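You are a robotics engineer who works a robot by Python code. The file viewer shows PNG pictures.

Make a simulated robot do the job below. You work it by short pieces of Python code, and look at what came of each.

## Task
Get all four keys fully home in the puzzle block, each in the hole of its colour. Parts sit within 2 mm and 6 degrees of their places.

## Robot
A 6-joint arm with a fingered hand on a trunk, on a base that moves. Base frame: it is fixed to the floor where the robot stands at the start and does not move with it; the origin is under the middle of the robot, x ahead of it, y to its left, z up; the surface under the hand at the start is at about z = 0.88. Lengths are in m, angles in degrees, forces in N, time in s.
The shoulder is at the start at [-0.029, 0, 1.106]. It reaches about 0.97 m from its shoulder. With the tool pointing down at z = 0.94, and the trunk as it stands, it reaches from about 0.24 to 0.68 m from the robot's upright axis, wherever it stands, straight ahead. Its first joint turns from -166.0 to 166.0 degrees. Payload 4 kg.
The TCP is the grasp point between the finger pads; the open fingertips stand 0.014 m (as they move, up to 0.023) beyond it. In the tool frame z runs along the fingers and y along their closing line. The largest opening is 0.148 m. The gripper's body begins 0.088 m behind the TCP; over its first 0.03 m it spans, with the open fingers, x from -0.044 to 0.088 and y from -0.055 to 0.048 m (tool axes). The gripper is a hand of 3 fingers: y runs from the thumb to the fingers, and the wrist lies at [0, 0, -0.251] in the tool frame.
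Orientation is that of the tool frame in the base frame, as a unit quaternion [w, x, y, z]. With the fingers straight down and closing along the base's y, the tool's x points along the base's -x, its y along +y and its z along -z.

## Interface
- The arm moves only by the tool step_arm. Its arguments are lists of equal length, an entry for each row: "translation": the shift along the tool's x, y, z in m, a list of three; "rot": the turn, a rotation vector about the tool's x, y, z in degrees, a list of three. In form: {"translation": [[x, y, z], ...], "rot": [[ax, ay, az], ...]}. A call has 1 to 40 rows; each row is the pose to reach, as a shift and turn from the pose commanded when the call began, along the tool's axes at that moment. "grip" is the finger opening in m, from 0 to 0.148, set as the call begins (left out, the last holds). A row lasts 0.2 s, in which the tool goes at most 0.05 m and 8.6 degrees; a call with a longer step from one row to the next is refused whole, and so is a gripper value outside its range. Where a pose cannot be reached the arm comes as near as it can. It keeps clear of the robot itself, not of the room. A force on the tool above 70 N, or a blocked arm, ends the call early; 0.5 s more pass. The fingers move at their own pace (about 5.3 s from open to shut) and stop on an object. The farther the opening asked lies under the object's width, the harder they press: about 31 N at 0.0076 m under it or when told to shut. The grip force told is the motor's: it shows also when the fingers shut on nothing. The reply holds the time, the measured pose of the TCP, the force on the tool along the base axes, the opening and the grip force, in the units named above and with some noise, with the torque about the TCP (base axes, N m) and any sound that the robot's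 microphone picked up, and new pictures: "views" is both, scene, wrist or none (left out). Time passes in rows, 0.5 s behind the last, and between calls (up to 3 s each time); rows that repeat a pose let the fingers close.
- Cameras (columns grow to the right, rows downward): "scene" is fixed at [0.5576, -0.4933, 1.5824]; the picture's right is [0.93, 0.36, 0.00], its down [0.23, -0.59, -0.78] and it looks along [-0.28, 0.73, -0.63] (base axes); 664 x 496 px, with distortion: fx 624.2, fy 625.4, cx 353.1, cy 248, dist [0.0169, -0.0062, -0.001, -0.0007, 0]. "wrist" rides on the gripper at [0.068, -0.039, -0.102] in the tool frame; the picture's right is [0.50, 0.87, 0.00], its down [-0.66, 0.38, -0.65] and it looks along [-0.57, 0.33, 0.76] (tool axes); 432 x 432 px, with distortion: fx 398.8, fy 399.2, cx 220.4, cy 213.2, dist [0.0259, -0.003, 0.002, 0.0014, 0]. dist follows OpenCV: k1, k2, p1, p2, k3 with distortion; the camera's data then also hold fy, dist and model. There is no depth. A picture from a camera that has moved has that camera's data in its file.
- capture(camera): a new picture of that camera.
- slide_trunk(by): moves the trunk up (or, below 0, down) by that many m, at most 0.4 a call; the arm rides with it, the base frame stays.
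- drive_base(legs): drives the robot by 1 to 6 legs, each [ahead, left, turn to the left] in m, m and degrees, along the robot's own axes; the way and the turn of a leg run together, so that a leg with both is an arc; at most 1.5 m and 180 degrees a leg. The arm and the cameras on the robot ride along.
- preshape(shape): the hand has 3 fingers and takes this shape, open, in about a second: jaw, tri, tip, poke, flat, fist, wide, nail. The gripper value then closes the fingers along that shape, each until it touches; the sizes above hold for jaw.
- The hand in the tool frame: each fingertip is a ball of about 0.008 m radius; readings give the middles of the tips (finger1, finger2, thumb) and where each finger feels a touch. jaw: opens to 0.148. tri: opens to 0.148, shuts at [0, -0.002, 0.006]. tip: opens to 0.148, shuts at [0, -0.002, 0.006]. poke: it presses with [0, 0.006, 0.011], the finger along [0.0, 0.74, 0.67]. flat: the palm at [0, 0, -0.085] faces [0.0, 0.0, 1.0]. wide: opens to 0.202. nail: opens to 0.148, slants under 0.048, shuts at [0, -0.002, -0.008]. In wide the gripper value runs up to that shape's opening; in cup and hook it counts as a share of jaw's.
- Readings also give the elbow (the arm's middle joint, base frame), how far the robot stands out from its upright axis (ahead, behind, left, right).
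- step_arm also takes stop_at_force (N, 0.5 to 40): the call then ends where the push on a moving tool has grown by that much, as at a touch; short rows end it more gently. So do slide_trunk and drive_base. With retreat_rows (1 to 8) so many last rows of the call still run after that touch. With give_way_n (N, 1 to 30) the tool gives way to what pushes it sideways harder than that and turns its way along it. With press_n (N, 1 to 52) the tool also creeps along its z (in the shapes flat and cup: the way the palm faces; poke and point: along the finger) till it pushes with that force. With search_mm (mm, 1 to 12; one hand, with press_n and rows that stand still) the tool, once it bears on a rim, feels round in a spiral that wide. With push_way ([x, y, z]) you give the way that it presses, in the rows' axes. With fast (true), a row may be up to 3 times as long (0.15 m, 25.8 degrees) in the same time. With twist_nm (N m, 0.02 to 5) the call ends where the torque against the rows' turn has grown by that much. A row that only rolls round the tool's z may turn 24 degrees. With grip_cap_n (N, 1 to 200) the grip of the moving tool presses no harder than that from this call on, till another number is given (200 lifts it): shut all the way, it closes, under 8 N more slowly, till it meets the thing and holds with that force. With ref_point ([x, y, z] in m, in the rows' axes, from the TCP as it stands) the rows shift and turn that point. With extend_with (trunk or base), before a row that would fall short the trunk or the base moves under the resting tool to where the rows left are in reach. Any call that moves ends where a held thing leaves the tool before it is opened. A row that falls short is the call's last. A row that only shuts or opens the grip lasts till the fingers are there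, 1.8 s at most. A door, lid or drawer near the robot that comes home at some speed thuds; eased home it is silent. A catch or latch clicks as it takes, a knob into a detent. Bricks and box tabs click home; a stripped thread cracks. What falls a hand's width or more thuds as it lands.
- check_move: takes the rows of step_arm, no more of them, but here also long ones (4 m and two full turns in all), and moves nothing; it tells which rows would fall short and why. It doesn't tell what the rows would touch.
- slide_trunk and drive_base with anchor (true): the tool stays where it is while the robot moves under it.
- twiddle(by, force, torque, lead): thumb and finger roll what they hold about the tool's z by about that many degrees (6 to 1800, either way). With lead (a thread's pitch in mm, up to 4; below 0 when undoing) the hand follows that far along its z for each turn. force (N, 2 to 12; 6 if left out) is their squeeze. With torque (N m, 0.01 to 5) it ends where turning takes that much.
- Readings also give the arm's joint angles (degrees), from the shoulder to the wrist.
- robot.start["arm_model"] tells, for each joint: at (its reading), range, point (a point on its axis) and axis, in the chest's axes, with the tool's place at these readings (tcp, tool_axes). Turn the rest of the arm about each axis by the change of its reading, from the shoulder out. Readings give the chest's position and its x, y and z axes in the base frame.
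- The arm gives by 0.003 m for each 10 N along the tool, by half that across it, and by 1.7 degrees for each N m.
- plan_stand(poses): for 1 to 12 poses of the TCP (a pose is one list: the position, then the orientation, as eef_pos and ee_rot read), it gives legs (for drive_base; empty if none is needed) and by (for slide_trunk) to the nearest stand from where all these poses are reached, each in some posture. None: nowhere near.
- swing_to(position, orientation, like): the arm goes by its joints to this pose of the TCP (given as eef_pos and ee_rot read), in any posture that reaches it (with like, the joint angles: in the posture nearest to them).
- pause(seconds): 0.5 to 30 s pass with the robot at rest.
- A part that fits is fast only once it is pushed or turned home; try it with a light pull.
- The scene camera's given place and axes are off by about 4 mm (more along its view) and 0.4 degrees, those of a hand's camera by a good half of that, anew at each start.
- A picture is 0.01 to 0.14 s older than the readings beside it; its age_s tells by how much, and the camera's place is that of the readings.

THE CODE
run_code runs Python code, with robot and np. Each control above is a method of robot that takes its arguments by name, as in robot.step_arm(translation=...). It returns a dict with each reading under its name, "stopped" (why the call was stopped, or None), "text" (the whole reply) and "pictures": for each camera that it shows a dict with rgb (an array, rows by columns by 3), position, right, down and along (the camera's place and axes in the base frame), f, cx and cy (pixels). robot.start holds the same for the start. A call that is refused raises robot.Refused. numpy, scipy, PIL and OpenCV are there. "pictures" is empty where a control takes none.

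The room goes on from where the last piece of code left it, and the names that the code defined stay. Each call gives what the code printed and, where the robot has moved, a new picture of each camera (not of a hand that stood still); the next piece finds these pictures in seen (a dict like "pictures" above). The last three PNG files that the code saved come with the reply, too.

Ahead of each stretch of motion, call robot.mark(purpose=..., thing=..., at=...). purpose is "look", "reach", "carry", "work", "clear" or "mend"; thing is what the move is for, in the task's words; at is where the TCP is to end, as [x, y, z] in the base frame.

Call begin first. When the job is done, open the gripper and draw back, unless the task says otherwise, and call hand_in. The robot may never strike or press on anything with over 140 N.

Request:
begin()

```text
The code runs in /workdir/runs/start0.
time_s: 0.0
eef_pos: [0.229, 0.2581, 1.2274]
ee_rot: [0.0, 0.0, 1.0, 0.001]
contact_force: [0.8, -0.6, 0.2]
wrist_torque: [0.0, 0.01, 0.0]
finger_gap: 0.148
grasp_force: 0.0
shape: jaw
fingertips: [[0.0716, 0.0412, 0.006], [-0.0712, 0.0408, 0.006], [0.0, -0.0825, 0.0062]]
joint angles: [-52.1, -8.8, 0.0, 100.1, -6.8, 83.4, -37.4]
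elbow: [0.015, -0.0131, 1.4801]
trunk travel left (down, up): [-0.257, 0.059]
robot x, y, heading: [0.0, 0.0003, 0.1]
stands out: [0.312, 0.289, 0.339, 0.26]
chest position: [-0.0594, 0.0002, 1.1104]
chest axes: [[0.9889, 0.0, -0.1486], [0.0, 1.0, 0.0], [0.1486, 0.0, 0.9889]]
at 0 s; pictures: scene, wrist
```

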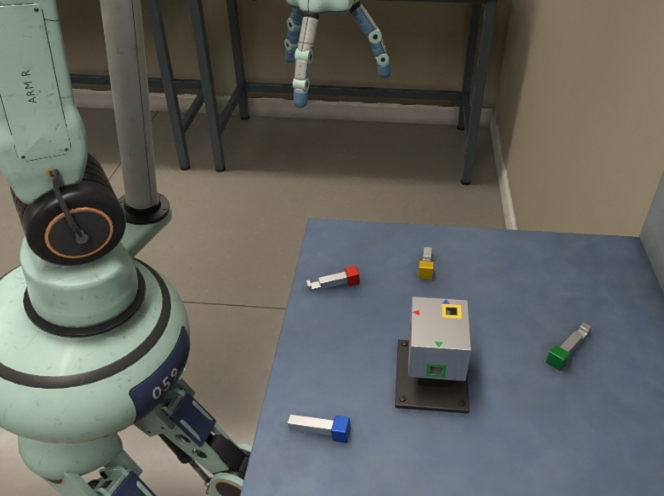

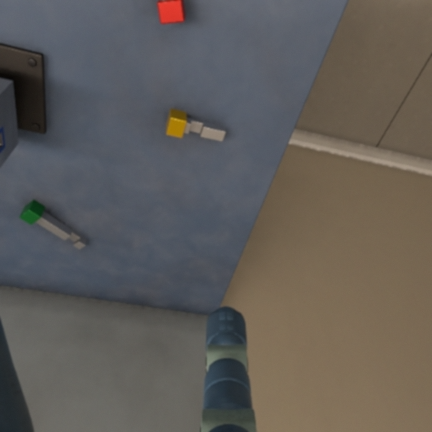

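```python
from PIL import Image
import cv2
s=robot.start
print({k:(v if k not in('pictures','text') else None) for k,v in s.items()})
for c,p in s['pictures'].items():
    print(c,{k:v for k,v in p.items() if k!='rgb'})
def crop(rgb,box,sc,name):
    im=Image.fromarray(np.asarray(rgb).astype(np.uint8)).crop(box)
    im=im.resize((int(im.width*sc),int(im.height*sc)),Image.BICUBIC)
    im.save(name); return im
sc=s['pictures']['scene']
crop(sc['rgb'],(380,270,500,420),7,'a.png')
crop(sc['rgb'],(270,230,470,330),6,'b.png')
crop(s['pictures']['wrist']['rgb'],(0,0,260,280),4,'c.png')
```

```text
{'stopped': None, 'text': None, 'time_s': 0.0, 'eef_pos': [0.229, 0.2581, 1.2274], 'ee_rot': [0.0, 0.0, 1.0, 0.001], 'contact_force': [0.8, -0.6, 0.2], 'wrist_torque': [0.0, 0.01, 0.0], 'finger_gap': 0.148, 'grasp_force': 0.0, 'shape': 'jaw', 'fingertips': [[0.0716, 0.0412, 0.006], [-0.0712, 0.0408, 0.006], [0.0, -0.0825, 0.0062]], 'joint angles': [-52.1, -8.8, 0.0, 100.1, -6.8, 83.4, -37.4], 'elbow': [0.015, -0.0131, 1.4801], 'trunk travel left (down, up)': [-0.257, 0.059], 'robot x, y, heading': [0.0, 0.0003, 0.1], 'stands out': [0.312, 0.289, 0.339, 0.26], 'chest position': [-0.0594, 0.0002, 1.1104], 'chest axes': [[0.9889, 0.0, -0.1486], [0.0, 1.0, 0.0], [0.1486, 0.0, 0.9889]], 'pictures': None, 'arm_model': {'at': [-52.14, -8.75, 0.0, 100.11, -6.79, 83.42, -37.38], 'range': [[-164.0, 164.0], [-84.0, 118.0], [0.0, 0.0], [2.0, 147.0], [-164.0, 164.0], [-115.0, 115.0], [-172.0, 172.0]], 'point': [[0.03, 0.0, -0.1675], [0.03, 0.0, 0.0], [0.0195, -0.0135, 0.111], [0.0181, -0.0153, 0.3758], [0.0865, 0.0727, 0.4112], [0.2307, 0.2582, 0.4056], [0.2411, 0.2582, 0.3364]], 'axis': [[0.0, 0.0, -1.0], [-0.7895, 0.6138, 0.0], [0.0, 0.0, 0.0], [-0.7895, 0.6138, 0.0], [0.6136, 0.7893, -0.0237],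 [-0.7857, 0.6073, -0.1181], [0.1487, -0.0001, -0.9889]], 'slides': [False, False, False, False, False, False, False], 'tcp': [0.268, 0.2582, 0.1577], 'tool_axes': [[-0.9889, 0.0002, -0.1487], [0.0002, 1.0, 0.0], [0.1487, -0.0001, -0.9889]]}}
scene {'position': array([ 0.5576, -0.4933,  1.5824]), 'right': array([0.9337, 0.358 , 0.    ]), 'down': array([ 0.2252, -0.5874, -0.7773]), 'along': array([-0.2783,  0.7258, -0.6291]), 'f': 624.2, 'cx': 353.1, 'cy': 248.0, 'fy': 625.4, 'dist': array([ 0.0169, -0.0062, -0.001 , -0.0007,  0.    ]), 'model': 'radial', 'age_s': 0.077}
wrist {'position': array([0.1628, 0.2185, 1.3272]), 'right': array([-4.994e-01,  8.663e-01,  5.000e-04]), 'down': array([0.6555, 0.3775, 0.6541]), 'along': array([ 0.5663,  0.327 , -0.7565]), 'f': 398.8, 'cx': 220.4, 'cy': 213.2, 'fy': 399.2, 'dist': array([ 0.0259, -0.003 ,  0.002 ,  0.0014,  0.    ]), 'model': 'radial', 'age_s': 0.084}
at 0 s; pictures: a.png, b.png, c.png
```

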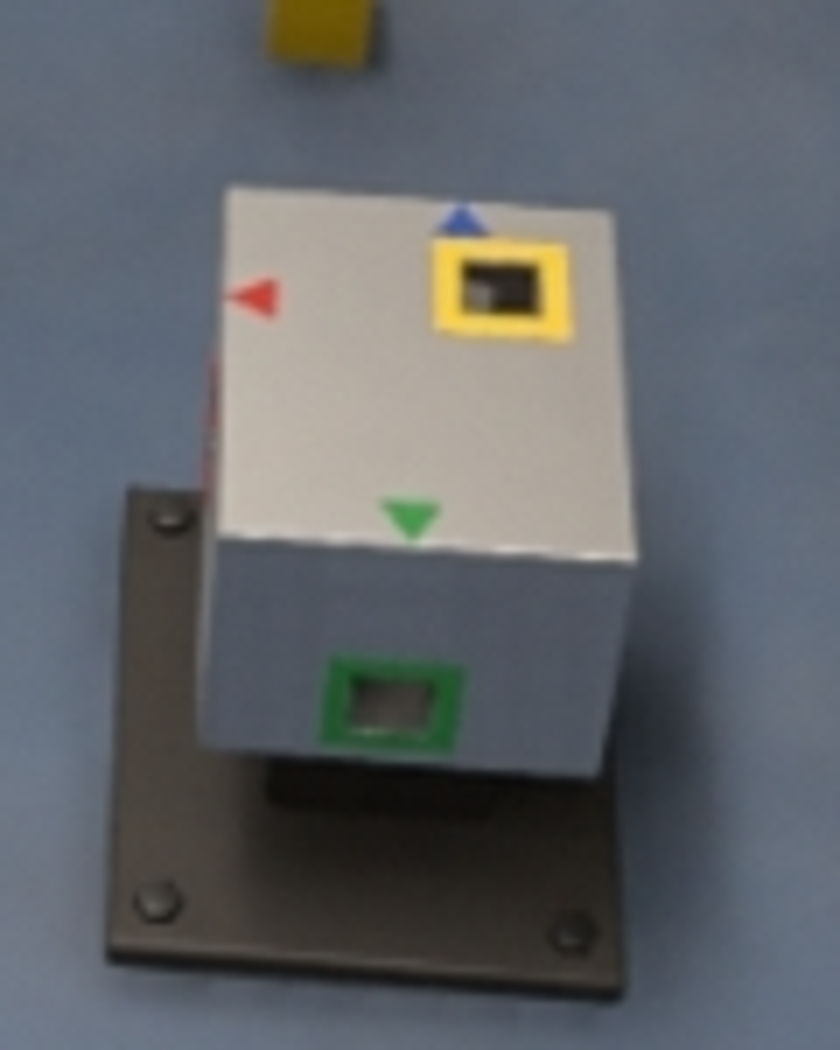

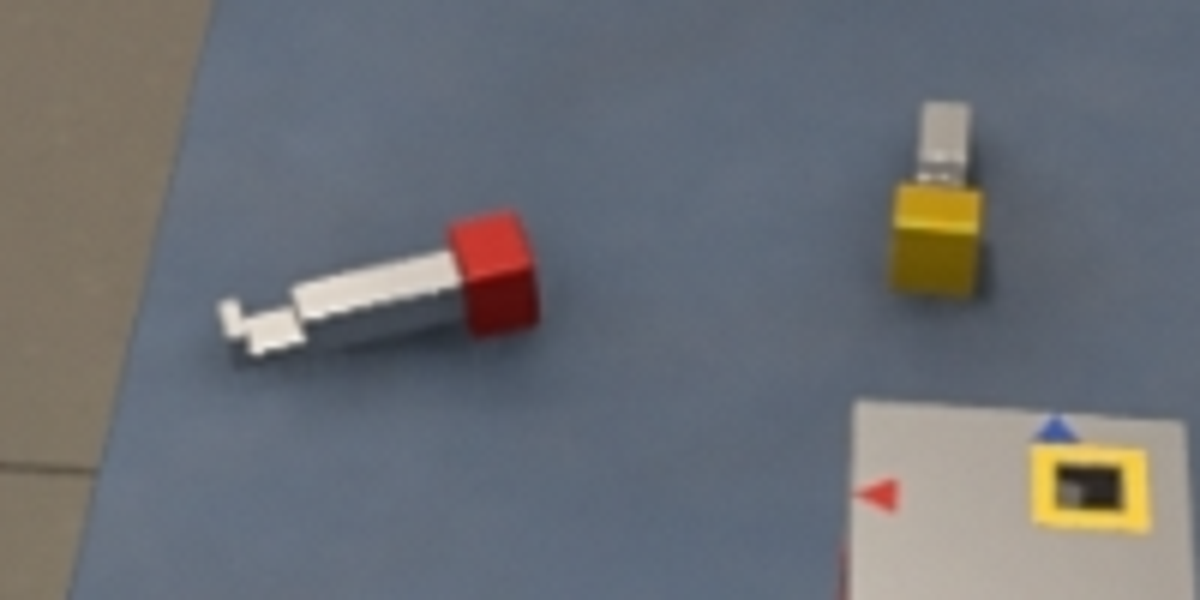

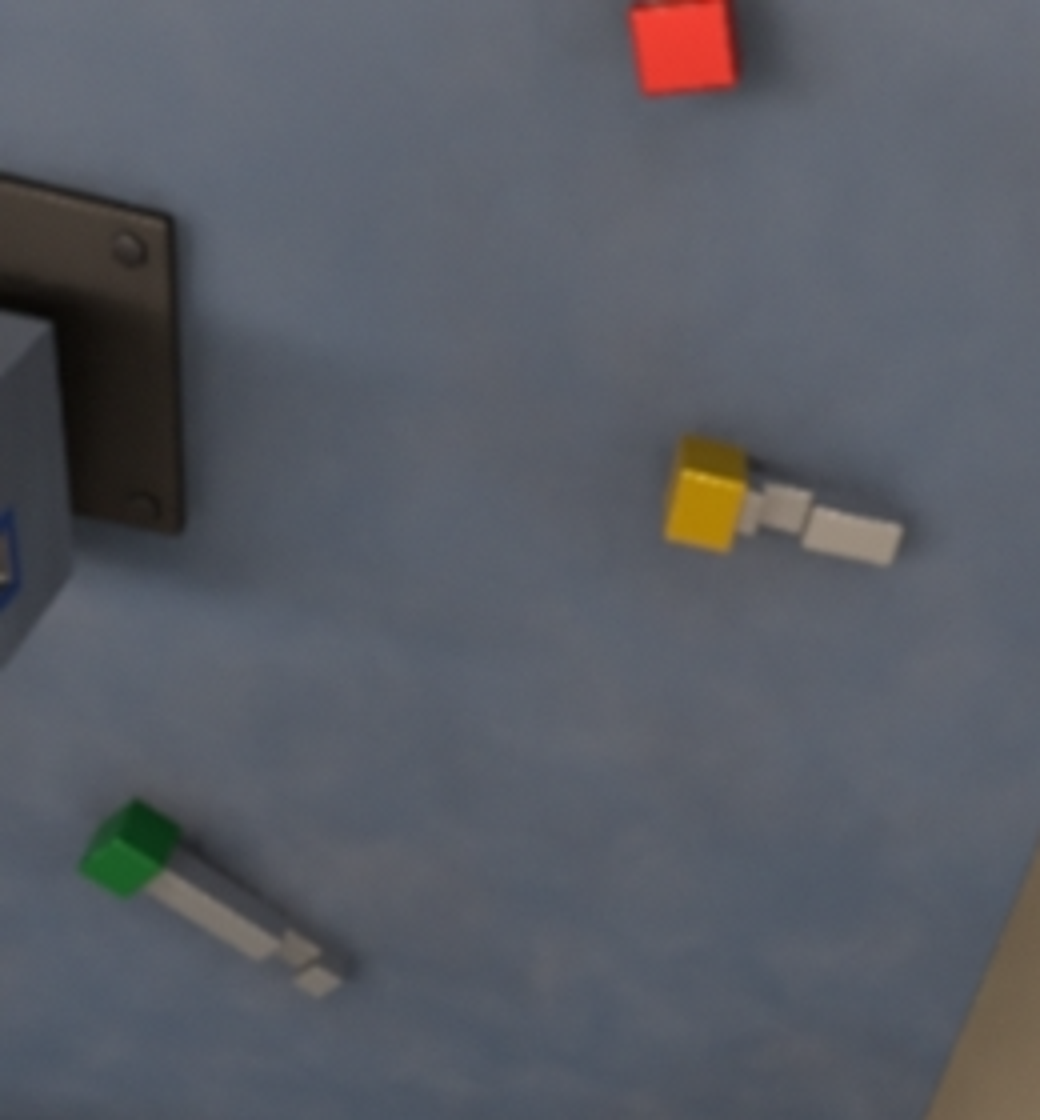

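```python
def avg(cam,n=12):
    ims=[]
    for i in range(n):
        r=robot.capture(camera=cam)
        p=r['pictures'][cam]
        ims.append(np.asarray(p['rgb']).astype(float))
    q=dict(p); q['rgb']=np.mean(ims,0); q['ims']=ims
    return q,r
S0,r=avg('scene'); print(r['text'])
W0,r=avg('wrist'); print(r['text'])
print(np.std(S0['ims'],0).mean(),np.std(W0['ims'],0).mean())
def crop(rgb,box,sc,name=None,gain=1.0,gamma=1.0,interp=cv2.INTER_CUBIC):
    a=np.asarray(rgb,dtype=np.float32)[box[1]:box[3],box[0]:box[2]]
    a=cv2.resize(a,None,fx=sc,fy=sc,interpolation=interp)
    a=np.clip(a*gain,0,255); a=255*(a/255)**gamma
    im=Image.fromarray(a.astype(np.uint8))
    if name: im.save(name)
    return im
crop(S0['rgb'],(535,310,605,380),14,'a.png')
crop(S0['rgb'],(280,400,360,455),14,'b.png')
crop(S0['rgb'],(298,255,368,305),14,'c.png')
```

```text
taken
taken
0.73455511605481 5.06976908147722
at 0 s; pictures: a.png, b.png, c.png
```

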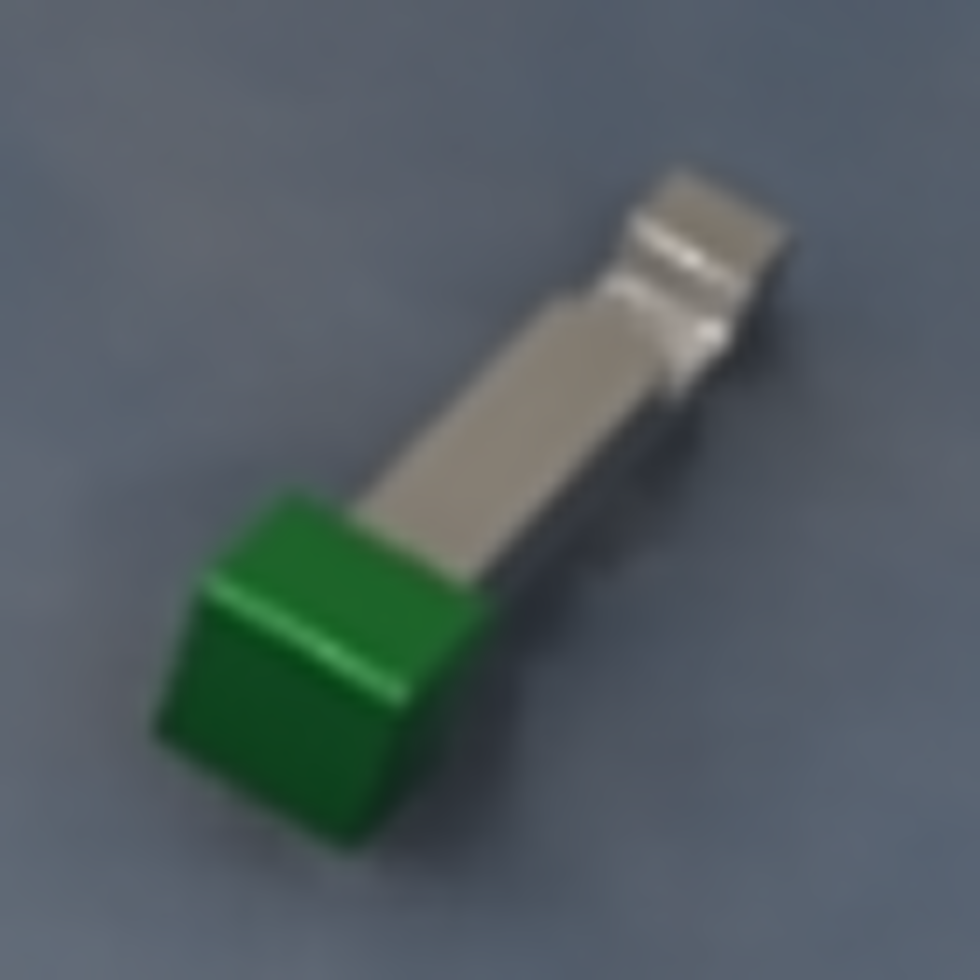

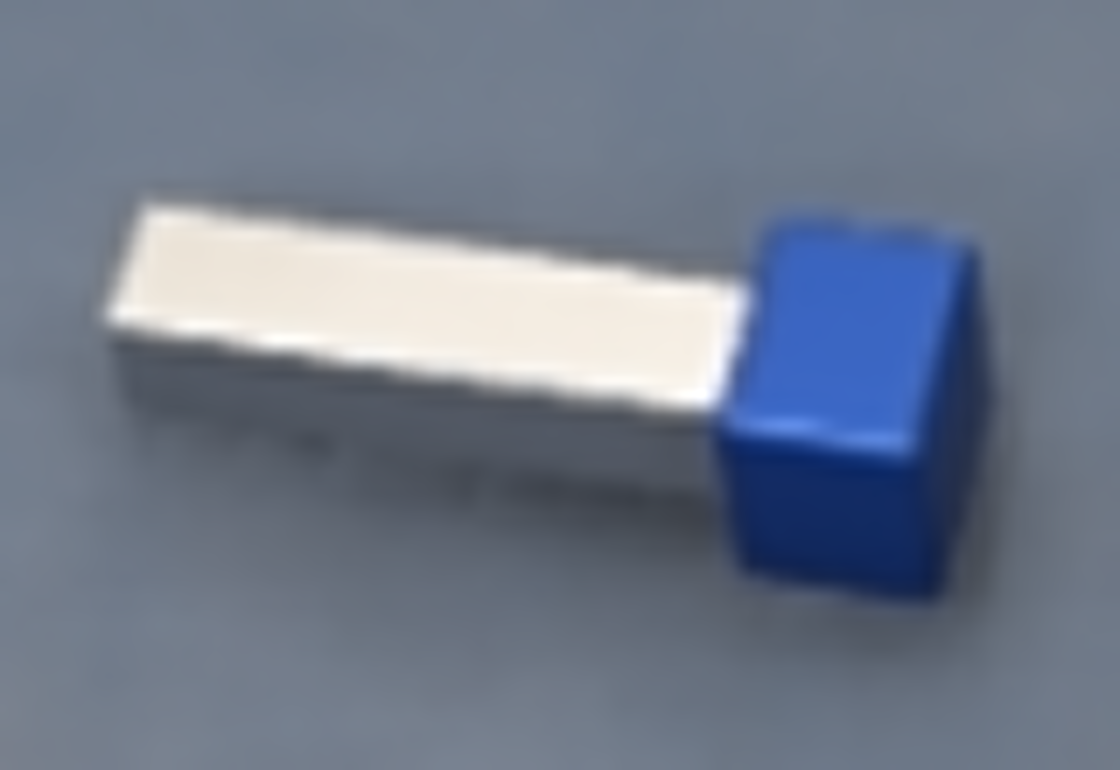

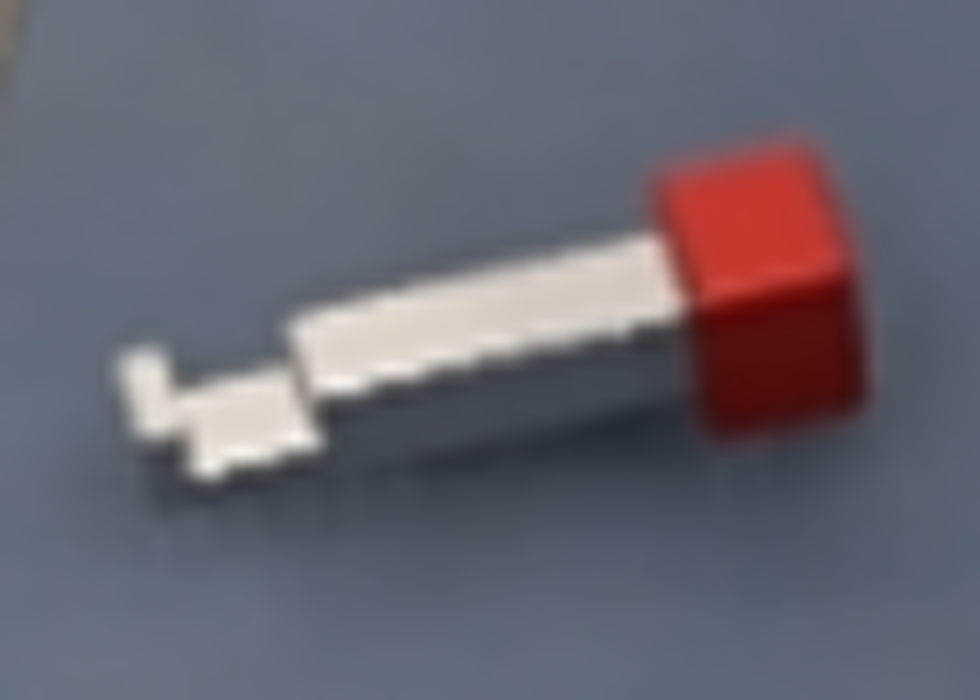

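```python
from scipy.spatial.transform import Rotation as Rot
from scipy.optimize import least_squares
np.set_printoptions(precision=4,suppress=True,linewidth=160)
def camR(p):
    M=np.array([p['right'],p['down'],p['along']],float)
    U,_,Vt=np.linalg.svd(M); return U@Vt
def K(p): return np.array([[p['f'],0,p['cx']],[0,p['fy'],p['cy']],[0,0,1.]])
def proj(p,X):
    X=np.atleast_2d(np.asarray(X,float)); c=(X-p['position'])@camR(p).T
    x=c[:,0]/c[:,2]; y=c[:,1]/c[:,2]; k1,k2,p1,p2,k3=p['dist']; r2=x*x+y*y
    g=1+k1*r2+k2*r2**2+k3*r2**3
    xd=x*g+2*p1*x*y+p2*(r2+2*x*x); yd=y*g+p1*(r2+2*y*y)+2*p2*x*y
    return np.c_[p['f']*xd+p['cx'],p['fy']*yd+p['cy']]
def ray(p,uv):
    uv=np.asarray(uv,float).reshape(-1,1,2)
    n=cv2.undistortPoints(uv,K(p),np.asarray(p['dist'],float)).reshape(-1,2)
    d=np.c_[n,np.ones(len(n))]@camR(p); return d/np.linalg.norm(d,axis=1)[:,None]
def onz(p,uv,z):
    d=ray(p,uv); t=(z-p['position'][2])/d[:,2]; return p['position']+d*t[:,None]
def tri(obs):
    A=np.zeros((3,3));b=np.zeros(3)
    for p,uv in obs:
        d=ray(p,uv)[0]; M=np.eye(3)-np.outer(d,d); A+=M; b+=M@p['position']
    X=np.linalg.solve(A,b)
    return X,[ (proj(p,X)[0]-uv).round(1) for p,uv in obs]
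def z2(box,sc,pts): return (np.asarray(pts,float)+0.5)/sc-0.5+np.array(box[:2])
print([i.mean().round(1) for i in W0['ims']])
crop(W0['rgb'],(155,95,240,155),12,'a.png')
crop(W0['rgb'],(10,190,100,260),12,'b.png')
crop(W0['rgb'],(0,30,80,180),7,'c.png',gain=1.5)
```

```text
[np.float64(101.9), np.float64(90.3), np.float64(100.3), np.float64(108.1), np.float64(94.6), np.float64(102.7), np.float64(105.3), np.float64(95.0), np.float64(94.4), np.float64(94.8), np.float64(96.4), np.float64(97.4)]
at 0 s; pictures: a.png, b.png, c.png
```

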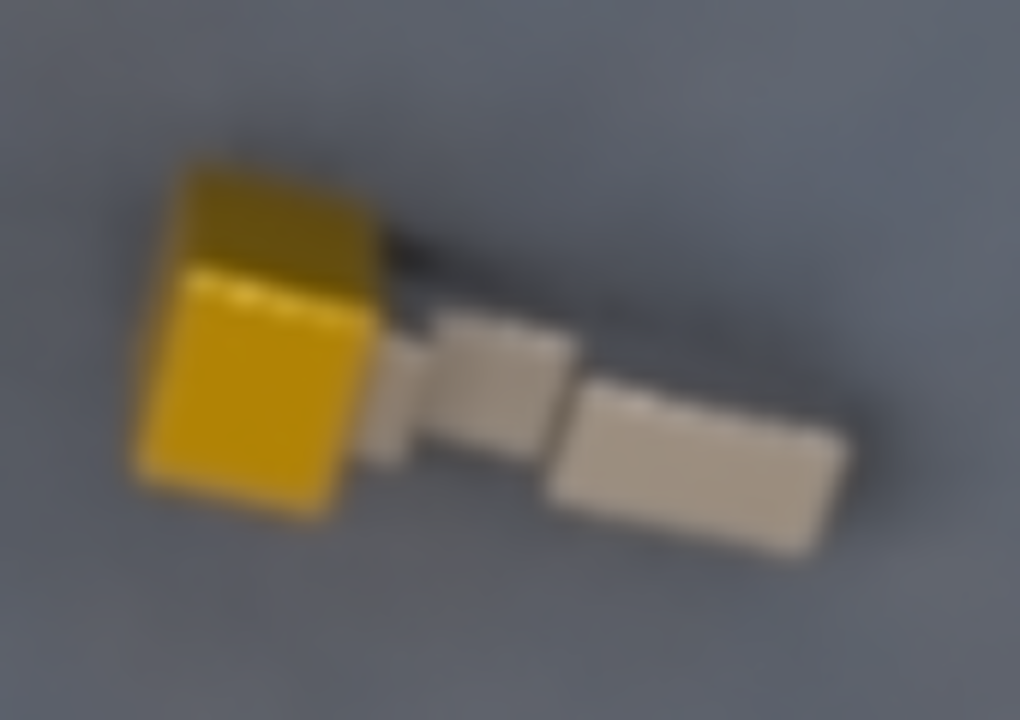

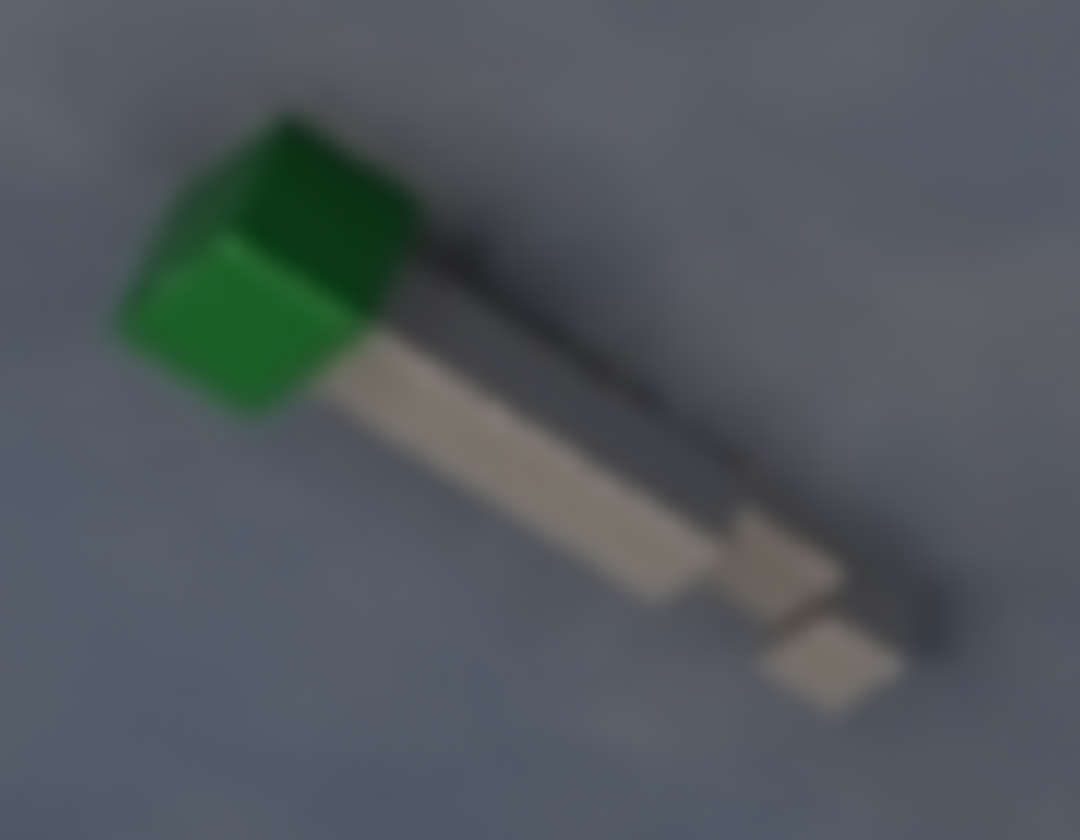

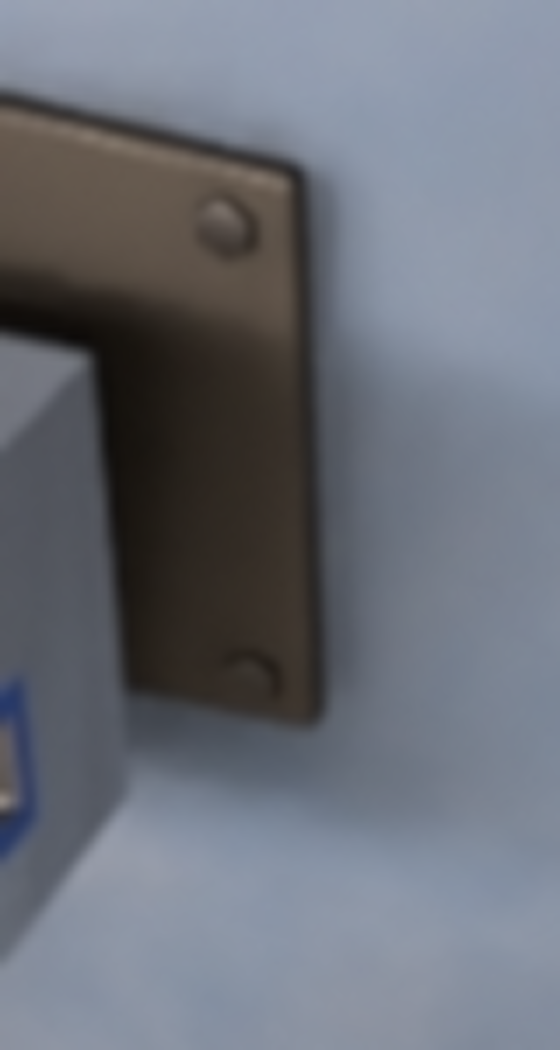

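```python
B=(380,270,500,420)
top=z2(B,7,[(228,187),(612,212),(637,560),(220,534)])
bot=z2(B,7,[(598,778),(197,745)])
plate=z2(B,7,[(127,487),(107,948),(625,983)])
wb=(0,30,80,180)
print('plate corner',tri([(S0,plate[0]),(W0,z2(wb,7,(298,178)))]))
print('bolt',tri([(S0,z2(B,7,(168,513))),(W0,z2(wb,7,(225,228)))]))
gS=(535,310,605,380); gW=(10,190,100,260)
print('green tip1',tri([(S0,z2(gS,14,(678,168))),(W0,z2(gW,12,(908,665)))]))
print('green tip2',tri([(S0,z2(gS,14,(792,228))),(W0,z2(gW,12,(835,718)))]))
print('green head',tri([(S0,z2(gS,14,(203,578))),(W0,z2(gW,12,(232,232)))]))
print('green head2',tri([(S0,z2(gS,14,(405,700))),(W0,z2(gW,12,(115,328)))]))
print('plate',onz(S0,plate,0.886))
for z in (0.98,1.0,1.02,1.04):
    P=onz(S0,top,z); print(z,P.mean(0),[np.linalg.norm(P[i]-P[i-1]).round(4) for i in range(4)], np.degrees(np.arctan2(*(P[2]-P[3])[[1,0]])))
crop(S0['rgb'],(400,288,480,388),11,'a.png')
crop(S0['rgb'],(390,345,480,420),11,'b.png',gain=2,gamma=0.8)
crop(S0['rgb'],(405,240,450,290),18,'c.png')
```

```text
plate corner (array([0.3911, 0.1288, 0.8892]), [array([ 0.3, -0.1]), array([-0.1, -0.5])])
bolt (array([0.4024, 0.1216, 0.8928]), [array([ 0.4, -0.2]), array([-0.1, -0.6])])
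green tip1 (array([0.6447, 0.2576, 0.8959]), [array([-0.1,  0.1]), array([0. , 0.1])])
green tip2 (array([0.6571, 0.2522, 0.8969]), [array([ 0.1, -0.1]), array([-0. , -0.1])])
green head (array([0.6032, 0.1683, 0.9064]), [array([-0.4,  0.3]), array([0.1, 0.5])])
green head2 (array([0.6245, 0.1597, 0.9062]), [array([-0.2,  0.1]), array([0. , 0.2])])
plate [[0.39   0.1312 0.886 ]
 [0.423  0.0156 0.886 ]
 [0.5183 0.0435 0.886 ]]
0.98 [0.456  0.0969 0.98  ] [np.float64(0.0927), np.float64(0.0761), np.float64(0.0918), np.float64(0.0759)] 16.227307000193782
1.0 [0.4593 0.0773 1.    ] [np.float64(0.0896), np.float64(0.0736), np.float64(0.0887), np.float64(0.0734)] 16.227307000193843
1.02 [0.4627 0.0577 1.02  ] [np.float64(0.0865), np.float64(0.0711), np.float64(0.0857), np.float64(0.0708)] 16.22730700019381
1.04 [0.4661 0.0382 1.04  ] [np.float64(0.0834), np.float64(0.0685), np.float64(0.0826), np.float64(0.0683)] 16.227307000193775
at 0 s; pictures: a.png, b.png, c.png
```

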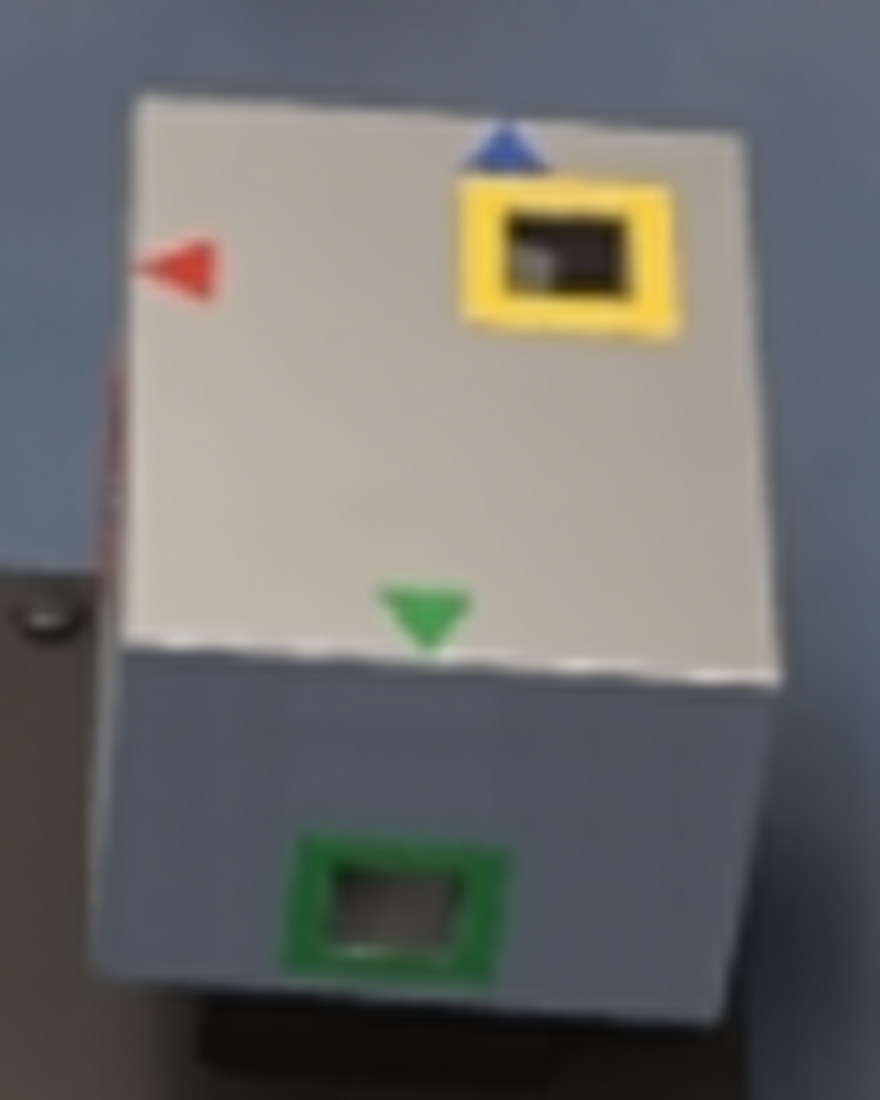

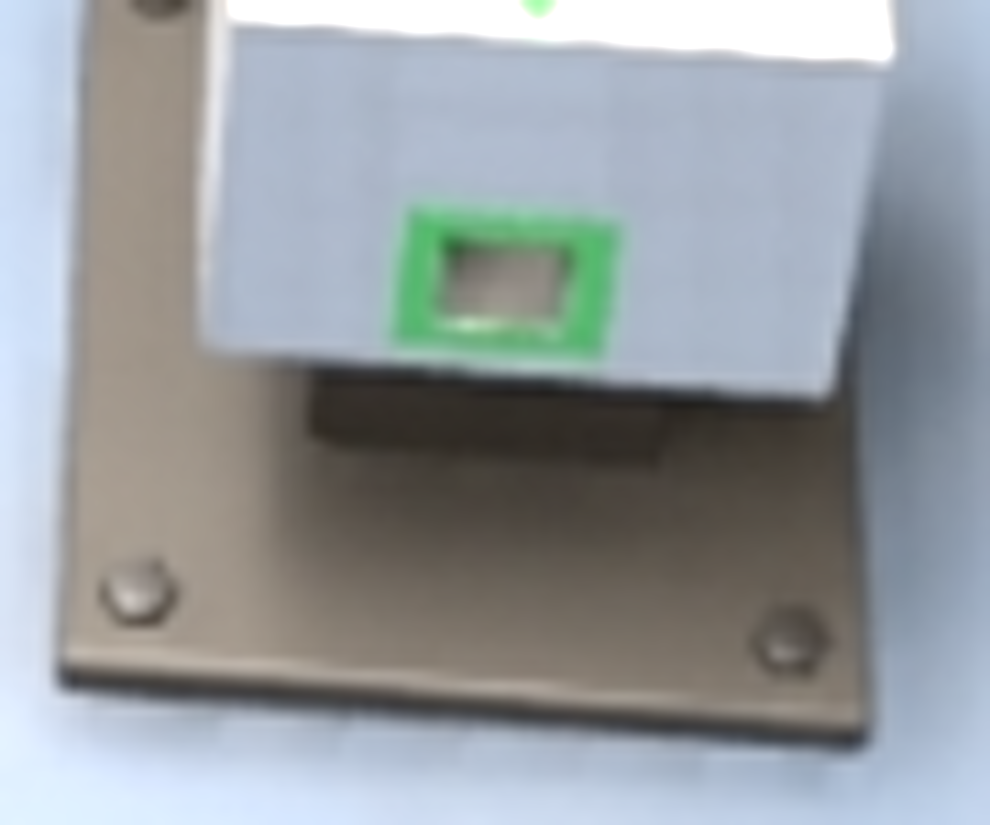

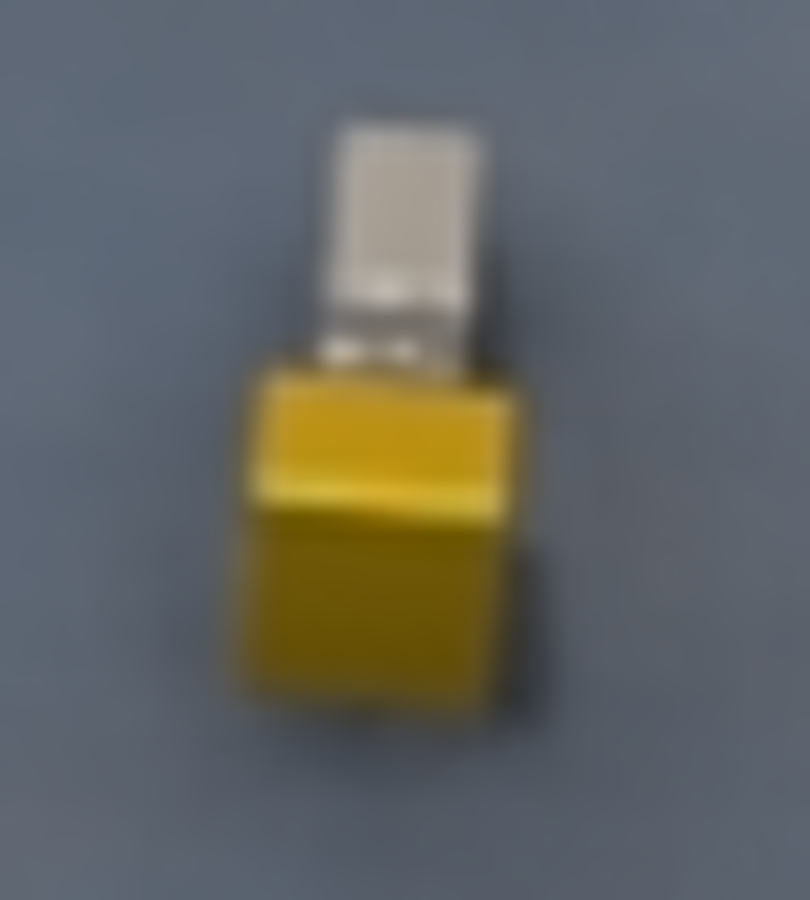

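```python
B2=(400,288,480,388)
top=z2(B2,11,[(137,95),(744,135),(783,685),(124,643)])  # (-u+v),(+u+v),(+u-v),(-u-v)
bot=z2(B2,11,[(722,1027),(88,975)])
wbot=z2(wb,7,[(93,350),(128,795)])
def Rz(a): return Rot.from_euler('z',a,degrees=True).as_matrix()
def blk(x,pts):
    cx,cy,zt,a,U,V,H=x[:7]
    return (np.array(pts)*[U/2,V/2,H])@Rz(a).T+[cx,cy,zt]
def res(x):
    return np.r_[(proj(S0,blk(x,[(-1,1,0),(1,1,0),(1,-1,0),(-1,-1,0),(1,-1,-1),(-1,-1,-1)]))-np.r_[top,bot]).ravel(),
      (proj(W0,blk(x,[(-1,1,-1),(1,1,-1)]))-wbot).ravel()]
f=least_squares(res,[0.457,0.085,0.99,16,0.075,0.09,0.06]); xb=f.x; print(xb,f.fun.round(1))
def onplane(p,uv,P0,n):
    d=ray(p,uv); t=((P0-p['position'])@n)/(d@n); return p['position']+d*t[:,None]
Rb=Rz(xb[3]); Cb=xb[:3]
def tob(X): return (X-Cb)@Rb
print('yellow outer',tob(onz(S0,z2(B2,11,[(460,174),(673,187),(683,340),(463,326)]),Cb[2])))
print('yellow inner',tob(onz(S0,z2(B2,11,[(504,211),(629,217),(634,301),(506,294)]),Cb[2])))
print('arrows b r g',tob(onz(S0,z2(B2,11,[(506,150),(185,270),(427,615)]),Cb[2])))
print('green outer',tob(onplane(S0,z2(B2,11,[(297,832),(512,850),(494,988),(278,972)]),blk(xb,[(0,-1,0)])[0],Rb[:,1])))
print('green inner',tob(onplane(S0,z2(B2,11,[(334,862),(466,871),(455,960),(323,950)]),blk(xb,[(0,-1,0)])[0],Rb[:,1])))
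print('blue outer',tob(onplane(W0,z2(wb,7,[(23,675),(38,825)]),blk(xb,[(0,1,0)])[0],Rb[:,1])))
print('red')
print(onz(S0,z2((298,255,368,305),14,[(648,180),(808,140),(853,268),(695,312)]),0.906))
P=onz(S0,z2((298,255,368,305),14,[(676,275),(302,362),(172,388),(127,398)]),np.array([0.901,0.898,0.897,0.8965]));print(P,np.linalg.norm(P-P[0],axis=1))
print('blue')
print(onz(S0,z2((280,400,360,455),14,[(770,215),(972,237),(918,455),(715,432)]),0.906))
P=onz(S0,z2((280,400,360,455),14,[(735,350),(125,262),(143,200),(105,325)]),np.array([0.901,0.8965,.8965,.8965]));print(P,np.linalg.norm(P-P[0],axis=1))
print('green')
P=onz(W0,z2(gW,12,[(375,325),(722,557),(828,615),(908,665)]),np.array([0.901,0.898,0.897,0.8965]));print(P,np.linalg.norm(P-P[0],axis=1))
print('yellow')
yW=(155,95,240,155)
print(onz(W0,z2(yW,12,[(183,270),(385,312),(325,523),(130,480)]),0.906))
P=onz(W0,z2(yW,12,[(372,395),(420,402),(567,438),(830,497)]),np.array([0.901,0.900,0.899,0.8965]));print(P,np.linalg.norm(P-P[0],axis=1))
```

```text
[ 0.4578  0.0849  0.9921 15.6492  0.0753  0.0902  0.0601] [-0.2  0.2 -0.   0.1 -0.   0.  -0.5 -0.4  0.1 -0.1  0.1  0.4 -0.3  0.5  0.4 -0.1]
yellow outer [[0.0025 0.0351 0.    ]
 [0.0286 0.0352 0.    ]
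 [0.0287 0.0089 0.    ]
 [0.0025 0.0088 0.    ]]
yellow inner [[0.0078 0.0291 0.    ]
 [0.023  0.0295 0.    ]
 [0.0231 0.015  0.    ]
 [0.0077 0.0148 0.    ]]
arrows b r g [[ 0.0083  0.0399  0.    ]
 [-0.0309  0.0153  0.    ]
 [-0.0024 -0.0382  0.    ]]
green outer [[-0.015  -0.0451 -0.0309]
 [ 0.01   -0.0451 -0.0314]
 [ 0.0102 -0.0451 -0.0562]
 [-0.0154 -0.0451 -0.0562]]
green inner [[-0.0103 -0.0451 -0.0357]
 [ 0.0051 -0.0451 -0.0357]
 [ 0.0052 -0.0451 -0.0517]
 [-0.0104 -0.0451 -0.0516]]
blue outer [[-0.0026  0.0451 -0.0277]
 [ 0.0226  0.0451 -0.0271]]
red
[[0.2623 0.2339 0.906 ]
 [0.2774 0.2475 0.906 ]
 [0.2905 0.2278 0.906 ]
 [0.2761 0.214  0.906 ]]
[[0.2695 0.2245 0.901 ]
 [0.233  0.1978 0.898 ]
 [0.2202 0.1892 0.897 ]
 [0.2157 0.1862 0.8965]] [0.     0.0454 0.0608 0.0662]
blue
[[ 0.3587 -0.0417  0.906 ]
 [ 0.3771 -0.0373  0.906 ]
 [ 0.381  -0.0608  0.906 ]
 [ 0.363  -0.0651  0.906 ]]
[[ 0.3599 -0.0532  0.901 ]
 [ 0.3017 -0.0616  0.8965]
 [ 0.3003 -0.0548  0.8965]
 [ 0.303  -0.0686  0.8965]] [0.     0.0589 0.0598 0.0591]
green
[[0.6143 0.1851 0.901 ]
 [0.635  0.2315 0.898 ]
 [0.6395 0.2459 0.897 ]
 [0.6438 0.2575 0.8965]] [0.     0.0509 0.066  0.0783]
yellow
[[0.3802 0.2766 0.906 ]
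 [0.3745 0.2955 0.906 ]
 [0.3982 0.3007 0.906 ]
 [0.4036 0.2818 0.906 ]]
[[0.3858 0.2993 0.901 ]
 [0.3846 0.304  0.9   ]
 [0.3813 0.3188 0.899 ]
 [0.3752 0.3458 0.8965]] [0.     0.0049 0.0201 0.0479]
at 0 s; pictures: none, as the robot has not moved
```

```python
crop(S0['rgb'],(265,0,410,120),7,'a.png')
crop(W0['rgb'],(0,0,432,432),2,'b.png',gain=1.3)
crop(S0['rgb'],(0,0,664,496),2,'c.png',gain=1.2)
def fromb(P): return np.atleast_2d(P)@Rb.T+Cb
for zc in(-0.0367,-0.0507):
    print(zc,(proj(S0,fromb([(-0.0376,0.015+0.013,zc+0.013),(-0.0376,0.015-0.013,zc-0.013)]))-B2[:2]+0.5)*11)
print('table',onz(S0,[(309,218),(241,495),(640,237),(663,300)],0.882))
print(s['text'])
print([m for m in dir(robot) if not m.startswith('_')])
```

```text
-0.0367 [[121.3477 330.3097]
 [104.7374 627.617 ]]
-0.0507 [[114.9297 408.9026]
 [ 98.4648 703.5435]]
table [[ 0.1374  0.3691  0.882 ]
 [ 0.2906 -0.1712  0.882 ]
 [ 0.7237  0.5308  0.882 ]
 [ 0.7623  0.3691  0.882 ]]
time_s: 0.0
eef_pos: [0.229, 0.2581, 1.2274]
ee_rot: [0.0, 0.0, 1.0, 0.001]
contact_force: [0.8, -0.6, 0.2]
wrist_torque: [0.0, 0.01, 0.0]
finger_gap: 0.148
grasp_force: 0.0
shape: jaw
fingertips: [[0.0716, 0.0412, 0.006], [-0.0712, 0.0408, 0.006], [0.0, -0.0825, 0.0062]]
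joint angles: [-52.1, -8.8, 0.0, 100.1, -6.8, 83.4, -37.4]
elbow: [0.015, -0.0131, 1.4801]
trunk travel left (down, up): [-0.257, 0.059]
robot x, y, heading: [0.0, 0.0003, 0.1]
stands out: [0.312, 0.289, 0.339, 0.26]
chest position: [-0.0594, 0.0002, 1.1104]
chest axes: [[0.9889, 0.0, -0.1486], [0.0, 1.0, 0.0], [0.1486, 0.0, 0.9889]]
['Refused', 'start']
at 0 s; pictures: a.png, b.png, c.png
```

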